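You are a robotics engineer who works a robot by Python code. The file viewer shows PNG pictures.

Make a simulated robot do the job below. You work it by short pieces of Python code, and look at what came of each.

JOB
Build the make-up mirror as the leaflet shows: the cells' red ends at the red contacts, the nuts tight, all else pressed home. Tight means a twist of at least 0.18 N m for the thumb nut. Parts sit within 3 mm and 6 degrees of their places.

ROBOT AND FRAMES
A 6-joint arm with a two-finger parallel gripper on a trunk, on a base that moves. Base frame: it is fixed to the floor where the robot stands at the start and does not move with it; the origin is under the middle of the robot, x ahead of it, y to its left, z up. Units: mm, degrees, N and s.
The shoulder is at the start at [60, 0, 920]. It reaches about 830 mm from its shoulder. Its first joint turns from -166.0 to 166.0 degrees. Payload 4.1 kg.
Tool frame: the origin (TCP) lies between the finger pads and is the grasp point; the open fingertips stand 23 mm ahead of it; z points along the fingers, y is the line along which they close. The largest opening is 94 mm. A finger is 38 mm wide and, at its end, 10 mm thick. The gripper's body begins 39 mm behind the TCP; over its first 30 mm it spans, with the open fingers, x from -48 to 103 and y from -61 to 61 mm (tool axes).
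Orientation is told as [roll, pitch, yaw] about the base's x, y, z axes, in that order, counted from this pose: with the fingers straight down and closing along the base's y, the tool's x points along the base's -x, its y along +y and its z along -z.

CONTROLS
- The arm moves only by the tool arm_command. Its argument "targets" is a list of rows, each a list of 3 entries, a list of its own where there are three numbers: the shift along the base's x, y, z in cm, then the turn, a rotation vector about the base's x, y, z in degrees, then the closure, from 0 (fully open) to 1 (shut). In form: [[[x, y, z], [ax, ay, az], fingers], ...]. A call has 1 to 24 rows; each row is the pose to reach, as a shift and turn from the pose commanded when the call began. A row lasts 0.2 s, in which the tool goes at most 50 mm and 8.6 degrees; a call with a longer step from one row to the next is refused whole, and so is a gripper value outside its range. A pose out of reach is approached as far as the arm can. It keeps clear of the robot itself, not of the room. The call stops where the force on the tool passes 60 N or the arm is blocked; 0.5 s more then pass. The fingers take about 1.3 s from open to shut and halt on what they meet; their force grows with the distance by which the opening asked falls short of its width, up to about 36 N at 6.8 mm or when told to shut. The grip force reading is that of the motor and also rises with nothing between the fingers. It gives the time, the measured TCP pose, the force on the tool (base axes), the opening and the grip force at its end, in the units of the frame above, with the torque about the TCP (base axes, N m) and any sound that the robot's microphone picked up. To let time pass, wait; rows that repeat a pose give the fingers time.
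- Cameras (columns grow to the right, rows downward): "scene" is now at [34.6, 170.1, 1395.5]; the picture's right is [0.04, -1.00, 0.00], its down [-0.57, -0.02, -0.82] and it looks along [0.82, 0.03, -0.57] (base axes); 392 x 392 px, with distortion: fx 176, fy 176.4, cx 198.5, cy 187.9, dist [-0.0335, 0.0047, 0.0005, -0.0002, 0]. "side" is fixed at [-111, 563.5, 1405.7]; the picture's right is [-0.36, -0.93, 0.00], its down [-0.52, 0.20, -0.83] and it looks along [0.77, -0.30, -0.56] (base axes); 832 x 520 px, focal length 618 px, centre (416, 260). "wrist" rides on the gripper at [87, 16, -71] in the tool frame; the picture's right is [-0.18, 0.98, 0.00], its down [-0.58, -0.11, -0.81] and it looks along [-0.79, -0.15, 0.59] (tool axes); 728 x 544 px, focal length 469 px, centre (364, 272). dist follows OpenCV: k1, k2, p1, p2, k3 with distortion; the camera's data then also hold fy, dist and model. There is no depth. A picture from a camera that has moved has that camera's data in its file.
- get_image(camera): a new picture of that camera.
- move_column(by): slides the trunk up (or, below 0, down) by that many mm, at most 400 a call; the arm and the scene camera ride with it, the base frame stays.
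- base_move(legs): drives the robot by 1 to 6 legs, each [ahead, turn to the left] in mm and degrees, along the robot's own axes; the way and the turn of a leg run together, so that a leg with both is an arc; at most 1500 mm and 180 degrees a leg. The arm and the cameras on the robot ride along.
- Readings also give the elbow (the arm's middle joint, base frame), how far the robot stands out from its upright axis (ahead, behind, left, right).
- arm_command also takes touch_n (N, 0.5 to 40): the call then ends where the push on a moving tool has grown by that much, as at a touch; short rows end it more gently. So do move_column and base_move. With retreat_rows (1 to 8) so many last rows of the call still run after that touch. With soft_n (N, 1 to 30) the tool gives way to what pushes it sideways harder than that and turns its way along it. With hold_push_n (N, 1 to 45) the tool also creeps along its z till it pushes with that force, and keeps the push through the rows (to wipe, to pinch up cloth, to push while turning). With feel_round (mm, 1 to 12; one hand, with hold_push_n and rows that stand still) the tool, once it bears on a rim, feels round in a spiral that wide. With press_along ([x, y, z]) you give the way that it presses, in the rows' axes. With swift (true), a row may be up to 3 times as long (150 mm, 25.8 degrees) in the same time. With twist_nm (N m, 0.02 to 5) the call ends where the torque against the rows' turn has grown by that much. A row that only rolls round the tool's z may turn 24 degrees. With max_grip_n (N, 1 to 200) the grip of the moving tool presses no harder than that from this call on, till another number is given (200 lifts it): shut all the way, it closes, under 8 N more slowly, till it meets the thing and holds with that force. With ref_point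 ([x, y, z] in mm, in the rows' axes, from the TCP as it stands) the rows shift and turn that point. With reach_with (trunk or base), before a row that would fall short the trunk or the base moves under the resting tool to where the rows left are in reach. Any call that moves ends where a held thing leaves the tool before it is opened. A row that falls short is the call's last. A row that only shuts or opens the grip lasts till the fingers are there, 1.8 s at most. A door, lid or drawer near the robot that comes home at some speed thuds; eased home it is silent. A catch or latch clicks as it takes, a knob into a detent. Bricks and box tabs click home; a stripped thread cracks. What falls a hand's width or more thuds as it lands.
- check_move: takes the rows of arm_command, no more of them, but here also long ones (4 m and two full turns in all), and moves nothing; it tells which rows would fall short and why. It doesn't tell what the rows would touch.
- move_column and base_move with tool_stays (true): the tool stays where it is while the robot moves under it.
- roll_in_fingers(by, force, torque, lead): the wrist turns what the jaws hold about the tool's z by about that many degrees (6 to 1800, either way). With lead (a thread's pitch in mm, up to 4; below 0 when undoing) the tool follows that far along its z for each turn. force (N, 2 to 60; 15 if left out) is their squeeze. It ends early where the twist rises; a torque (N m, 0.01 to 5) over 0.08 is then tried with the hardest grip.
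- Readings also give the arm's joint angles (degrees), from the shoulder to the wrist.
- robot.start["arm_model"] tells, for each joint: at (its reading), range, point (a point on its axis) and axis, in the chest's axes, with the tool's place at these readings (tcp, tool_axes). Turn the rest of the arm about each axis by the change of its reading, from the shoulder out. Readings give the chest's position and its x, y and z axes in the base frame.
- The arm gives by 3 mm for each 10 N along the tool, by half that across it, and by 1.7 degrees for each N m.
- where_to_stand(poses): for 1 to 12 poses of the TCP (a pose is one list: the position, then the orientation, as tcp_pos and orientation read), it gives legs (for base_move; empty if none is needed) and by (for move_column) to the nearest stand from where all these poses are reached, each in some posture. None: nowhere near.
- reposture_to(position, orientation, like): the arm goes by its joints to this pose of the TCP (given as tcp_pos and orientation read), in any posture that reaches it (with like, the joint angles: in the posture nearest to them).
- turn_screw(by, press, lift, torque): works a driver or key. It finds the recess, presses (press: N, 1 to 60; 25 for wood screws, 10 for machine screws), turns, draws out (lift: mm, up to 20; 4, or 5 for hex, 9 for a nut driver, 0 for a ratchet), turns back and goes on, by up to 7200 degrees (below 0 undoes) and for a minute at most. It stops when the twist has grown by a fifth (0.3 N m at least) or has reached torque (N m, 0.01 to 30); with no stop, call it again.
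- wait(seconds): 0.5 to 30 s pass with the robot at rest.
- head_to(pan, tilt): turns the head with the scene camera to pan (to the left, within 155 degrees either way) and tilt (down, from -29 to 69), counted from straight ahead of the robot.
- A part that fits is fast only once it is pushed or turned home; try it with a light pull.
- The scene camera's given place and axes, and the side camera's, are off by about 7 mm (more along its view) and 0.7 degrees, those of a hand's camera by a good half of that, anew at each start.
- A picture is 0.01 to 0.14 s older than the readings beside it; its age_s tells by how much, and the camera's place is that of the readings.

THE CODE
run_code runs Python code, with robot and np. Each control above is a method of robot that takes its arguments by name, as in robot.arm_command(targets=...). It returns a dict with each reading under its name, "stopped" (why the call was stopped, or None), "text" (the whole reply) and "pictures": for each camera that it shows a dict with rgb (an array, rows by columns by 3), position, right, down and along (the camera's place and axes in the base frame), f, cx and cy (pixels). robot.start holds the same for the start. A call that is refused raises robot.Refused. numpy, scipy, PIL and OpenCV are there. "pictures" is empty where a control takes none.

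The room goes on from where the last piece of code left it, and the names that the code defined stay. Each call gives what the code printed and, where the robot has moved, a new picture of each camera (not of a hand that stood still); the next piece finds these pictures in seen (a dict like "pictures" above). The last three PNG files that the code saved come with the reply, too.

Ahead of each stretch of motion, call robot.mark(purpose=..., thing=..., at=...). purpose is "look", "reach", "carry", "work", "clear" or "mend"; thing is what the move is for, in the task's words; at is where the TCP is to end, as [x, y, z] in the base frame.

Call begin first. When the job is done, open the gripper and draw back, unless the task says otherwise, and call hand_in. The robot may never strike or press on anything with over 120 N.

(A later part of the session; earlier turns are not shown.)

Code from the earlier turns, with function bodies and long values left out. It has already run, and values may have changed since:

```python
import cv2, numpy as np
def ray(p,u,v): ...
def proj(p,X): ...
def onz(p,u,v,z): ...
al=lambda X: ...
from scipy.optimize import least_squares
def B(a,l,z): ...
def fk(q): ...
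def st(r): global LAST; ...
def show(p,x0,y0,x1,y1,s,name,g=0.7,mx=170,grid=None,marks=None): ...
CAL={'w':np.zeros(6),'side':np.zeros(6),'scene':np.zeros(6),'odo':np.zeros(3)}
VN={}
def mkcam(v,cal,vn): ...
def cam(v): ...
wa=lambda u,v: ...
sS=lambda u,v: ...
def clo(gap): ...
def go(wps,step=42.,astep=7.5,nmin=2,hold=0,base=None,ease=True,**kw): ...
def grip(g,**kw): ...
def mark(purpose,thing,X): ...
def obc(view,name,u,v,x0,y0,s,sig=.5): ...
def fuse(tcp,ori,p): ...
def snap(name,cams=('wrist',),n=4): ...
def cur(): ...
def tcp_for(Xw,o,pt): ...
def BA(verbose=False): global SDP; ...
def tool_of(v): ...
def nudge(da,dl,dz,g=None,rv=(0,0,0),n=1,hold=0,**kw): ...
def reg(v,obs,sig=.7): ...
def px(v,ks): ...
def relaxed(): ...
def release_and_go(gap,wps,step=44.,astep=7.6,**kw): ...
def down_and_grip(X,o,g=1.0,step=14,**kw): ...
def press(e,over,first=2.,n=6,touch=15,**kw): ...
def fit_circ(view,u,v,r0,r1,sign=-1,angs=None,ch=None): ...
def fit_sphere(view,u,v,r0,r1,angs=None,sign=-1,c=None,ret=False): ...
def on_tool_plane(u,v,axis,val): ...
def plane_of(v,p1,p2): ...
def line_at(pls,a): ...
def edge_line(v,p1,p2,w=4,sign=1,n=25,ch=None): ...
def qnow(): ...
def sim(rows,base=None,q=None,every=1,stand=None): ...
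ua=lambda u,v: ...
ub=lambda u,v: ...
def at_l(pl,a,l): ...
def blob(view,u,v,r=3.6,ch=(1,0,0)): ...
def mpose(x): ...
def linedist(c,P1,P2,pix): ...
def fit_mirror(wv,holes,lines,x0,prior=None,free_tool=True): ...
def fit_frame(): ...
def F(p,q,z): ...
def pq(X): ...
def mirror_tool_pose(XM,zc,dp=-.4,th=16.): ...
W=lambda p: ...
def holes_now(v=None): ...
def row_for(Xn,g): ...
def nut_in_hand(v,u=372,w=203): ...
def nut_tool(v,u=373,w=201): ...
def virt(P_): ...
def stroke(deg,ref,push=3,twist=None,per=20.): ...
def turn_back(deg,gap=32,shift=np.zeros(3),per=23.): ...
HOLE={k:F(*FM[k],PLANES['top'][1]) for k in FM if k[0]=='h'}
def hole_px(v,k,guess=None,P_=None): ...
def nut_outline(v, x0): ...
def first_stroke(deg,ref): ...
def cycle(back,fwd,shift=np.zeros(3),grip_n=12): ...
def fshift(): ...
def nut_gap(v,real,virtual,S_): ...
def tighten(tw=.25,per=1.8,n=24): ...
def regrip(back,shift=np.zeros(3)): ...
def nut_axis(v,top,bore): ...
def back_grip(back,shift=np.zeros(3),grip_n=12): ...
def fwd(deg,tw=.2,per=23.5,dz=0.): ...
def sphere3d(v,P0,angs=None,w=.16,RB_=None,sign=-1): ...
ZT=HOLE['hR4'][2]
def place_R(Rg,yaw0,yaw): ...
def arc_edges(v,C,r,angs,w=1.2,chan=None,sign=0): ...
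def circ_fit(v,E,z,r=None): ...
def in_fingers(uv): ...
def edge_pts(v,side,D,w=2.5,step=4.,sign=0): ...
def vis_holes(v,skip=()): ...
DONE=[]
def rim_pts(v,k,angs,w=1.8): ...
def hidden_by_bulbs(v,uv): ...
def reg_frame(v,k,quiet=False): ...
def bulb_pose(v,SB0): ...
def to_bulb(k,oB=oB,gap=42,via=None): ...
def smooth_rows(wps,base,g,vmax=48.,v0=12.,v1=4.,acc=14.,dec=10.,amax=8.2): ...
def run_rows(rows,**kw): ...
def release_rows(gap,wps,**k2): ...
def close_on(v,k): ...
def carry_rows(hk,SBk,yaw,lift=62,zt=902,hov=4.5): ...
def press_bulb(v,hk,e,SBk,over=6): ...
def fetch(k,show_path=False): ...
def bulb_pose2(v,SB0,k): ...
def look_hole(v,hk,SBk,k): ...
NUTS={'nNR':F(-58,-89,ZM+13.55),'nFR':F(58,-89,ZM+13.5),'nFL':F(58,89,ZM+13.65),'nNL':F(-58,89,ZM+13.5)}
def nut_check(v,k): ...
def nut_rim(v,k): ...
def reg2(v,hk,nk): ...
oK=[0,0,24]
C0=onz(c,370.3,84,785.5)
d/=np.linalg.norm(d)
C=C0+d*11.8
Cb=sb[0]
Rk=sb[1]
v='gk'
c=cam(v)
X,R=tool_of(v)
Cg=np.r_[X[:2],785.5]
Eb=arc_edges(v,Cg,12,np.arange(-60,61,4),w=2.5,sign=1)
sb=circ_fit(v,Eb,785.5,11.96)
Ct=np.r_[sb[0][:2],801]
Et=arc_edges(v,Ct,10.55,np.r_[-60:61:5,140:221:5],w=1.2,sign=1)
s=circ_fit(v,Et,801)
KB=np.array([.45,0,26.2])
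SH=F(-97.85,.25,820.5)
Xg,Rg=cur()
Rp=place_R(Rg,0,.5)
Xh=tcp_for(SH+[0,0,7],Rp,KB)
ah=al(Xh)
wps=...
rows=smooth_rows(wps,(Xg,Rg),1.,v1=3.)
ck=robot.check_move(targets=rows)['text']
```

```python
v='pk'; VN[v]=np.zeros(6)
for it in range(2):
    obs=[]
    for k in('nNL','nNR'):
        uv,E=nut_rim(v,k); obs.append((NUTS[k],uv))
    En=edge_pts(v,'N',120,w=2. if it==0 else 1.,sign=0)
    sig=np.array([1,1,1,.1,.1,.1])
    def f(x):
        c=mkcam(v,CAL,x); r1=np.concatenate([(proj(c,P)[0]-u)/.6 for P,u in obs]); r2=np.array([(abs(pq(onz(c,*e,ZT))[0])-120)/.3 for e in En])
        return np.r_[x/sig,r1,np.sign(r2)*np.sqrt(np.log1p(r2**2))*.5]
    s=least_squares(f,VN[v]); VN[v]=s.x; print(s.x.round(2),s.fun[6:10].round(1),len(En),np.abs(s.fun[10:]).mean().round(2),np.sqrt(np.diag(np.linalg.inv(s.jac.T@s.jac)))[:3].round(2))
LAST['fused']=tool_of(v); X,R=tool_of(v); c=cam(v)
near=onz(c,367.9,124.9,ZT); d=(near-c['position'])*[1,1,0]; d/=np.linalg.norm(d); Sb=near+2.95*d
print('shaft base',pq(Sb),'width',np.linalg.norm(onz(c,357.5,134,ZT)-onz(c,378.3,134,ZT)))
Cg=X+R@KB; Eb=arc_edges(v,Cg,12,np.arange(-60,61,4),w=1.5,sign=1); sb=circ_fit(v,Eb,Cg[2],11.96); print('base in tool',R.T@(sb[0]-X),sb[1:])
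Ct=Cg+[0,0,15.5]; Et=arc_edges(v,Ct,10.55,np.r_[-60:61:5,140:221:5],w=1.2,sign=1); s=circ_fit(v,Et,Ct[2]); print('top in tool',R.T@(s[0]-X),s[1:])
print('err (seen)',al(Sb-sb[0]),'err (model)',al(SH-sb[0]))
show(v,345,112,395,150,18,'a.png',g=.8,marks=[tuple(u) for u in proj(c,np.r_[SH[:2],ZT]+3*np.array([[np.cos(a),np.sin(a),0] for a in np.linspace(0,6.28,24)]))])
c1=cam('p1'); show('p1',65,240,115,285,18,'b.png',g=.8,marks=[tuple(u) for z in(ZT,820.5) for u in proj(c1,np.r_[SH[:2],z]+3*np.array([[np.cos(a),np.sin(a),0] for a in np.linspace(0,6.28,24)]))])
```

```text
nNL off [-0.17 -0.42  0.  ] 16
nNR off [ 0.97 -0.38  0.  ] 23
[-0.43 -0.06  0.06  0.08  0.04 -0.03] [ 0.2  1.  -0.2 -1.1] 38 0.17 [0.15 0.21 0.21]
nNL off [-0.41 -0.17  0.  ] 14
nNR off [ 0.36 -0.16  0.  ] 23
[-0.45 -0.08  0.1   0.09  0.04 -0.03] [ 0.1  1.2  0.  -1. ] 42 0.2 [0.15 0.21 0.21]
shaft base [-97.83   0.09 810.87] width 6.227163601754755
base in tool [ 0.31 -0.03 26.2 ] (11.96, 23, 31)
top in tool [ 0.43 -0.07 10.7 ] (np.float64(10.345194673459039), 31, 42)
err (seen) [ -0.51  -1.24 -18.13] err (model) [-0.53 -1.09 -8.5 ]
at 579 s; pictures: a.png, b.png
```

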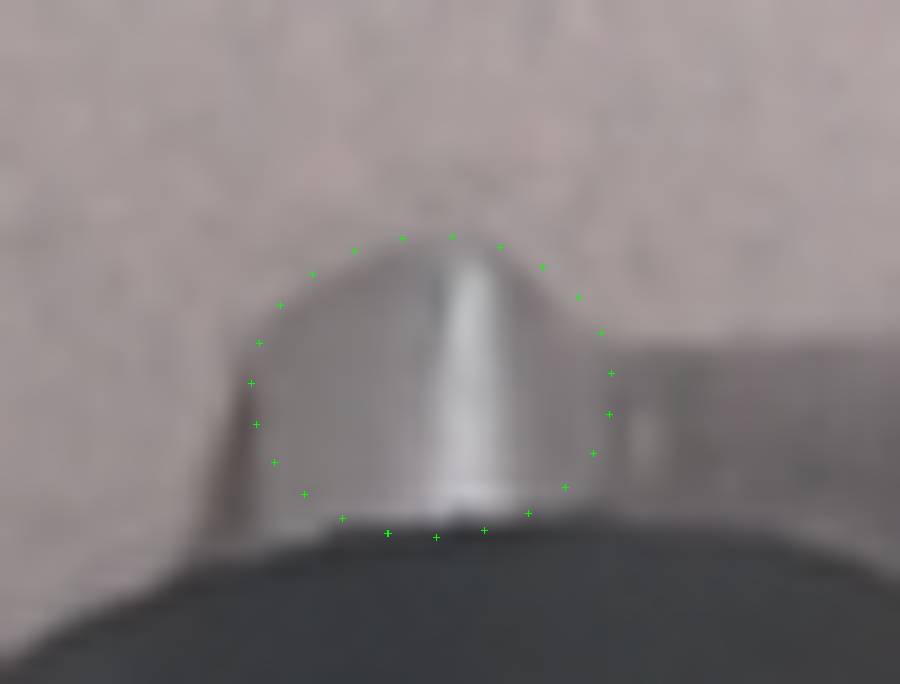

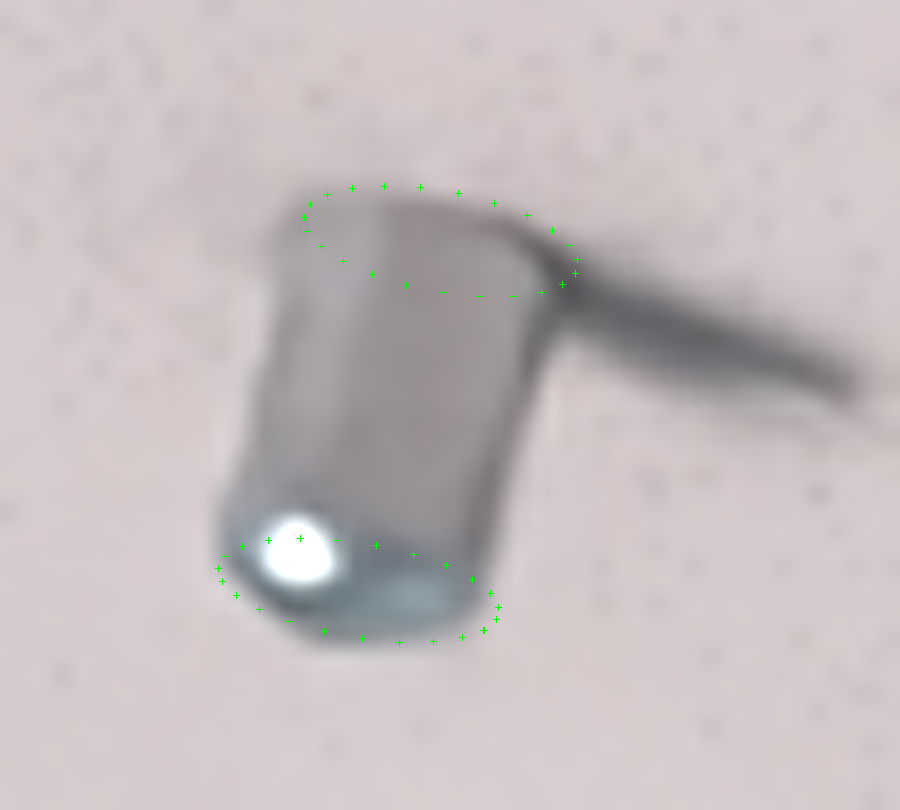

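```python
mark('work','knob',X-[0,0,18])
r=press(np.array([-.5,-1.1,-18.1]),6,first=5.,n=6,touch=15)
snap('qk',['wrist'],4); X,R=tool_of('qk'); print('knob bottom',al(X+R@KB),'above frame',(X+R@KB)[2]-ZT)
show('qk',310,100,440,260,6,'a.png',g=.6)
```

```text
{'stopped': "stopped in row 7: the force on the tool changed by as much as was asked; the commanded pose now lies on the row's line, as far along as the tool got", 'time_s': 581.2, 'tcp_pos': [611.9, -40.3, 838.0], 'orientation': [0.3, 0.1, 24.6], 'ft_force': [-3.7, -2.4, 1.5], 'ft_torque': [0.07, 0.07, -0.01], 'finger_gap': 22.6, 'grip_force': 36.1}
   ["joints allow a turn about the tool's z of: [230.0, -110.0]", 'heard: snap']
   al [ 552.25 -266.59  838.  ] q [57.5, 24.5, 0.0, 102.6, -0.1, 53.3, -60.1]
knob bottom [ 551.08 -266.39  812.23] above frame 1.3576696881392536
at 581 s; pictures: scene, wrist, side, a.png
```

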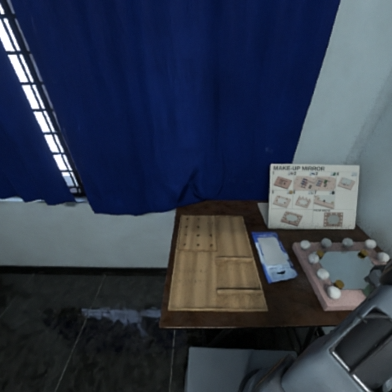

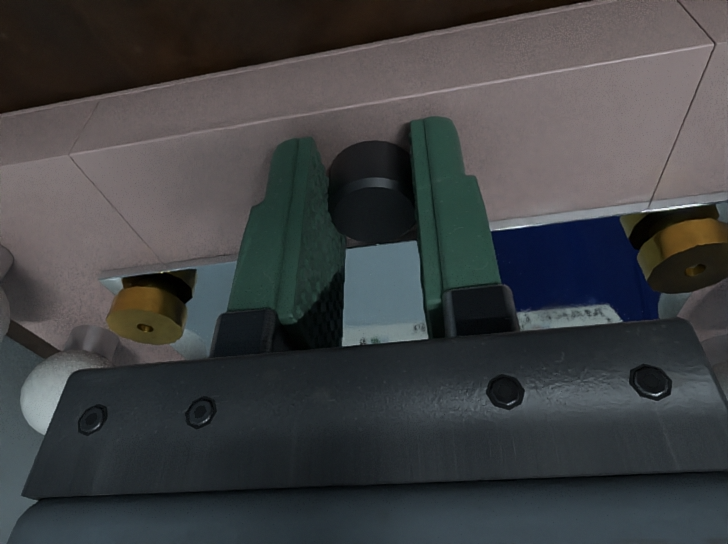

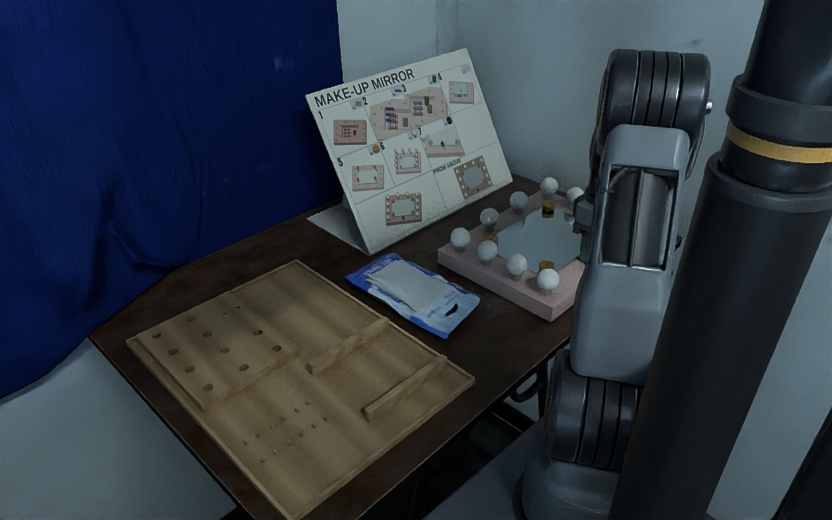

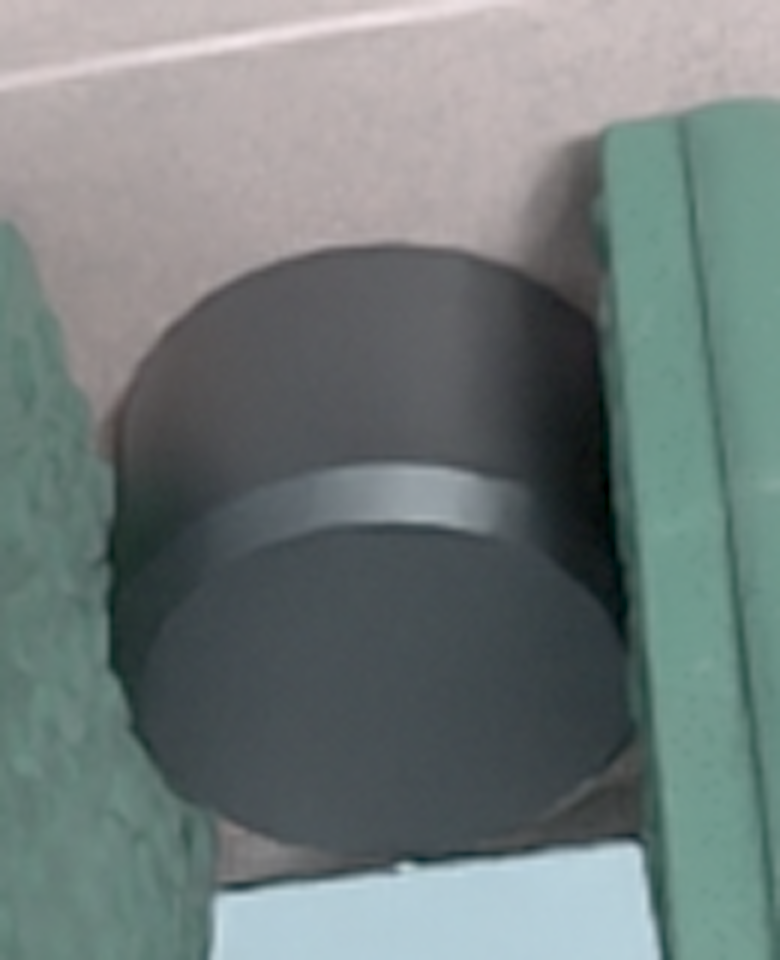

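```python
v='qk'; VN[v]=np.zeros(6)
for it in range(2):
    obs=[]
    for k in('nNL','nNR'):
        uv,E=nut_rim(v,k); obs.append((NUTS[k],uv))
    En=edge_pts(v,'N',120,w=2. if it==0 else 1.,sign=0)
    s=least_squares(f,VN[v]); VN[v]=s.x; print(s.x.round(2),s.fun[6:10].round(1),len(En))
X,R=tool_of(v); LAST['fused']=(X,R); print('knob bottom',pq(X+R@np.array([.35,0,26.2])),(X+R@KB)[2]-ZT)
# placed bulbs seen from the side and from earlier wrist pictures
for v,ks in(('p7',['hR4']),('p8',['hR3']),('p9',['hR2']),('p4',['hR4']),('p5',['hF3']),('p6',['hF2']),('p1',['hL3','hL4']),('p0',['hL2','hL3']),('pk',['hR2'])):
    for k in ks:
        try:
            P,n,a,b=sphere3d(v,HOLE[k]+[0,0,26.2],sign=0,w=.1); c=cam(v); t=((HOLE[k]-c['position'])[:2]@n[:2])/(n[:2]@n[:2]); Q=c['position']+t*n
            print(v,k,'height',round(Q[2]-ZT,1),'side',round(np.linalg.norm((Q-HOLE[k])[:2]),1),a,b)
        except Exception as ex: print(v,k,ex)
```

```text
nNL off [0.58 0.26 0.  ] 16
nNR off [ 0.51 -0.48  0.  ] 22
[-0.07  0.09 -0.34 -0.   -0.   -0.01] [-0.1 -0.1  0.1  0.2] 25
nNL off [ 0.   -0.01  0.  ] 18
nNR off [-0.07  0.02  0.  ] 21
[-0.09  0.08 -0.33  0.   -0.   -0.01] [-0.1 -0.   0.1  0.2] 30
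knob bottom [-97.92   0.03 811.9 ] 1.0307608833870745
p7 hR4 height 26.1 side 0.1 66 90
p8 hR3 height 26.1 side 0.1 58 90
p9 hR2 height 26.3 side 0.0 52 90
p4 hR4 height 26.0 side 0.1 81 90
p5 hF3 height 25.8 side 0.5 68 90
p6 hF2 height 26.2 side 0.3 63 90
p1 hL3 height 26.5 side 0.1 57 90
p1 hL4 height 26.3 side 0.1 69 90
p0 hL2 height 26.0 side 0.3 53 90
p0 hL3 height 26.3 side 0.2 69 90
pk hR2 height 26.3 side 0.0 58 90
at 581 s; pictures: none, as the robot has not moved
```

```python
X,R=cur(); a0=al(X); Xe=B(620,0,975)
mark('clear','knob',Xe)
wps=[(X+[0,0,30],None,None),(B(a0[0]+4,a0[1]+16,910),None,None),(B(590,-130,955),None,None),(Xe,None,None)]
rows=release_rows(40,wps)
n0=len(rows)-7
for i in range(n0,len(rows)): rows[i][2]=clo(40)*max(0,1-(i-n0+1)/5)
Xc=relaxed()[0]; print([(al(Xc+np.array(r_[0])*10).round(0).tolist(),round(r_[2],2)) for r_ in rows])
ck=robot.check_move(targets=rows)['text']; print(ck); assert 'every row' in ck
r=run_rows(rows)
snap('end',['side','scene','wrist'],6)
show('end_scene',275,215,392,325,8,'a.png',g=.8); show('end_side',420,160,690,340,4,'b.png',g=.8)
```

```text
[([552.0, -266.0, 838.0], 0.57), ([552.0, -266.0, 849.0], 0.57), ([552.0, -266.0, 872.0], 0.57), ([555.0, -254.0, 905.0], 0.57), ([564.0, -222.0, 929.0], 0.57), ([575.0, -183.0, 942.0], 0.57), ([586.0, -143.0, 952.0], 0.46), ([597.0, -103.0, 961.0], 0.34), ([606.0, -65.0, 968.0], 0.23), ([612.0, -36.0, 972.0], 0.11), ([617.0, -16.0, 974.0], 0.0), ([619.0, -3.0, 975.0], 0.0), ([620.0, 0.0, 975.0], 0.0)]
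every row is in reach
{'stopped': None, 'time_s': 585.0, 'tcp_pos': [575.3, 233.4, 974.4], 'orientation': [0.2, 0.2, 25.0], 'ft_force': [0.2, -0.6, 0.0], 'ft_torque': [0.0, 0.0, -0.01], 'finger_gap': 93.8, 'grip_force': 0.1}
   ["joints allow a turn about the tool's z of: [190.0, -150.0]"]
   al [620.84   0.89 974.4 ] q [20.3, -6.3, 0.0, 116.5, 0.1, 70.0, -23.4]
at 585 s; pictures: scene, wrist, side, a.png, b.png
```

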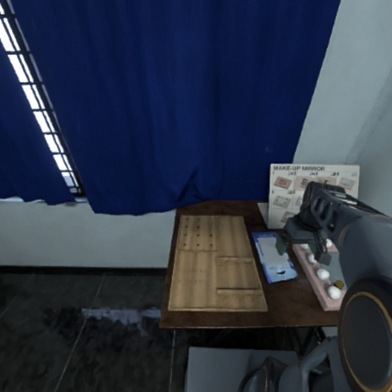

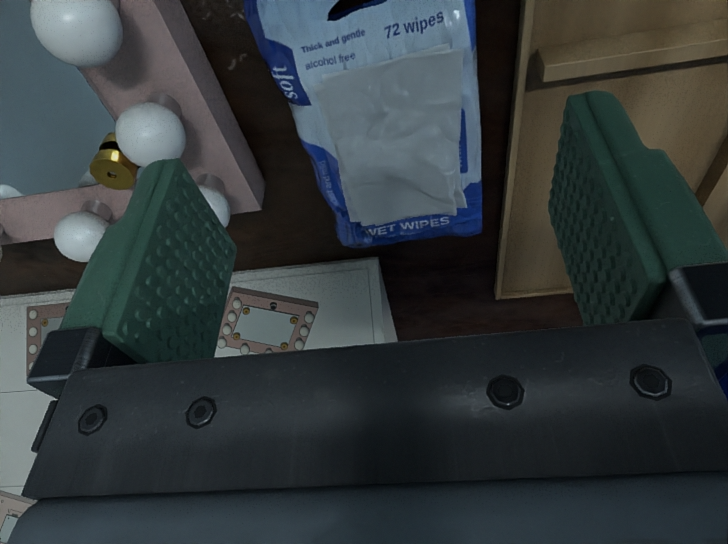

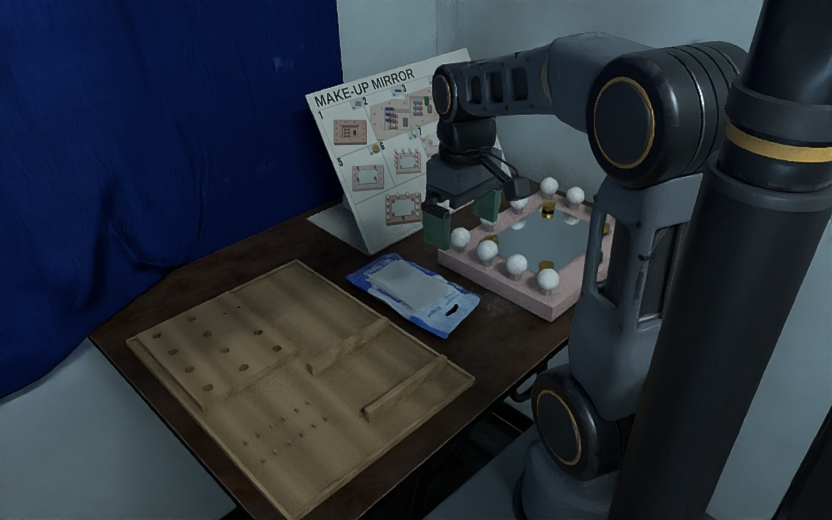

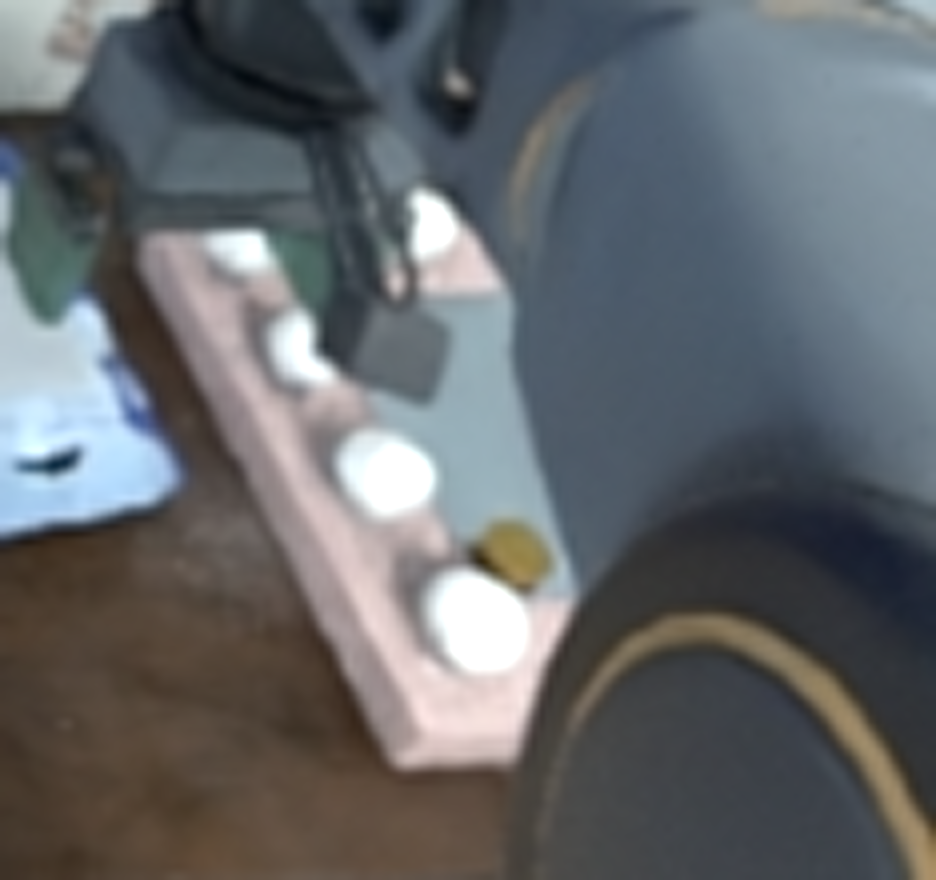

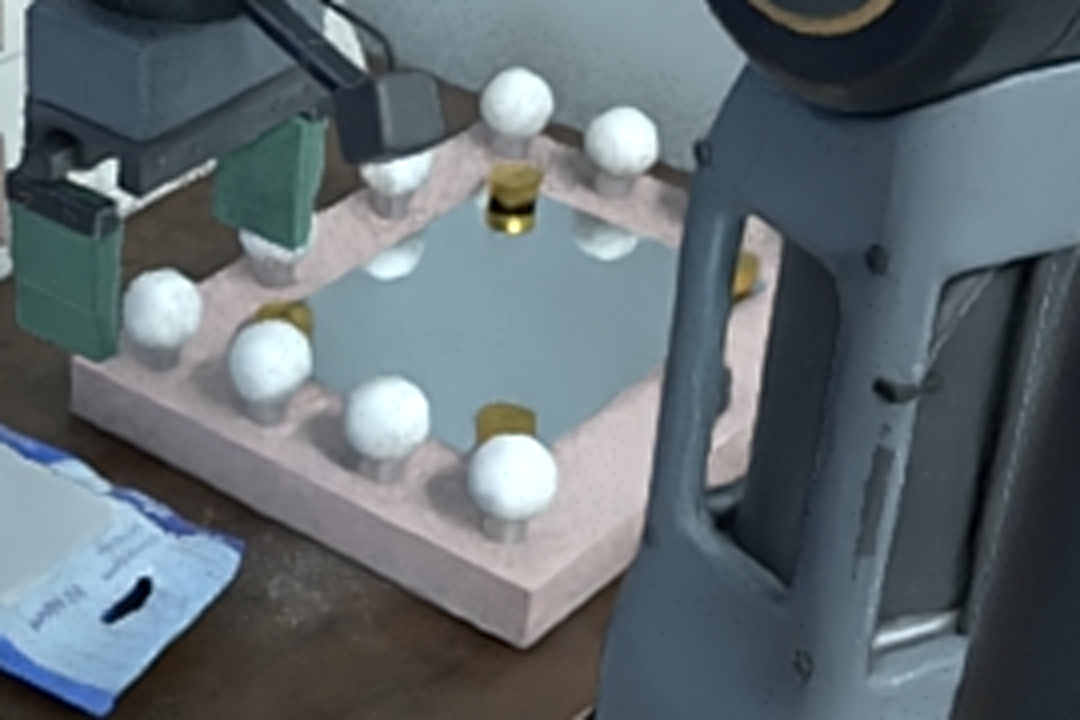

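```python
c=cam('end_side')
mk=[tuple(proj(c,HOLE[k]+[0,0,26.2])[0]) for k in HOLE]
ring=[tuple(u) for z in(811.9,825.6) for u in proj(c,np.r_[SH[:2],z]+12*np.array([[np.cos(a),np.sin(a),0] for a in np.linspace(0,6.28,20)]))]
show('end_side',435,165,655,325,5,'a.png',g=.8,marks=mk+ring)
print(DONE,len(DONE))
```

```text
['hR4', 'hR3', 'hR2', 'hR1', 'hF3', 'hF2', 'hL4', 'hL3', 'hL2', 'hL1'] 10
at 585 s; pictures: a.png
```

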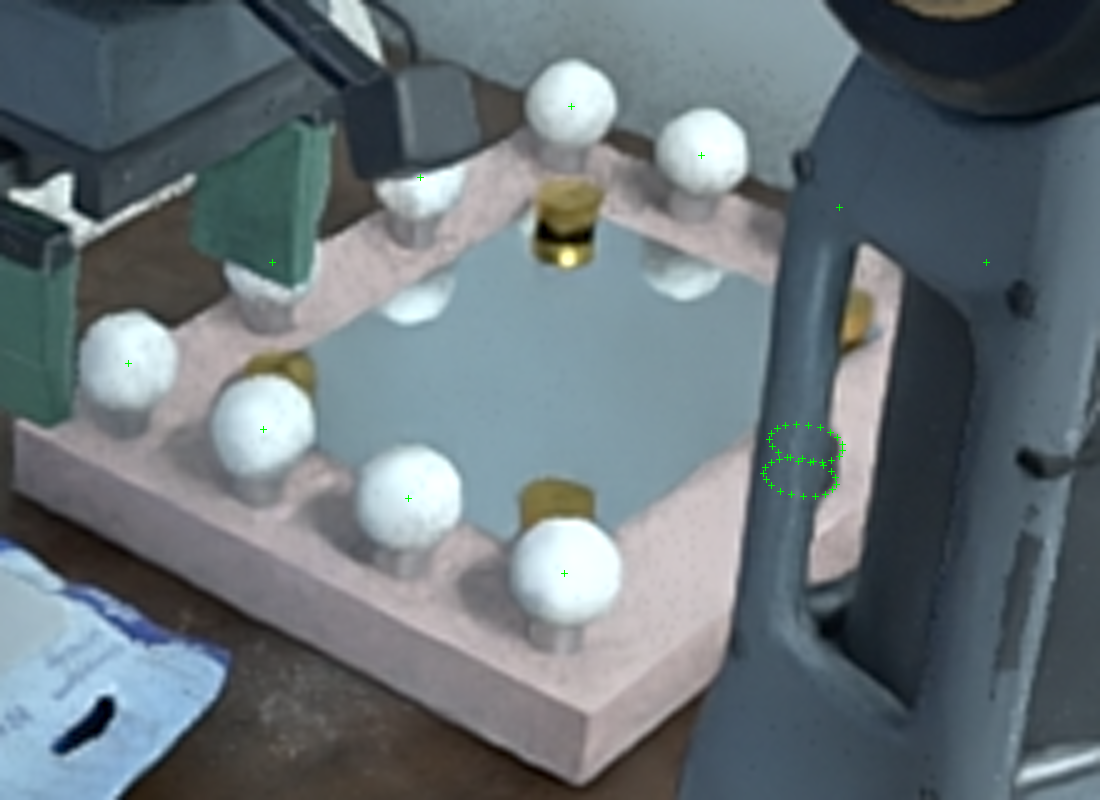

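Request:
hand_in()

```text
Handed in.
```

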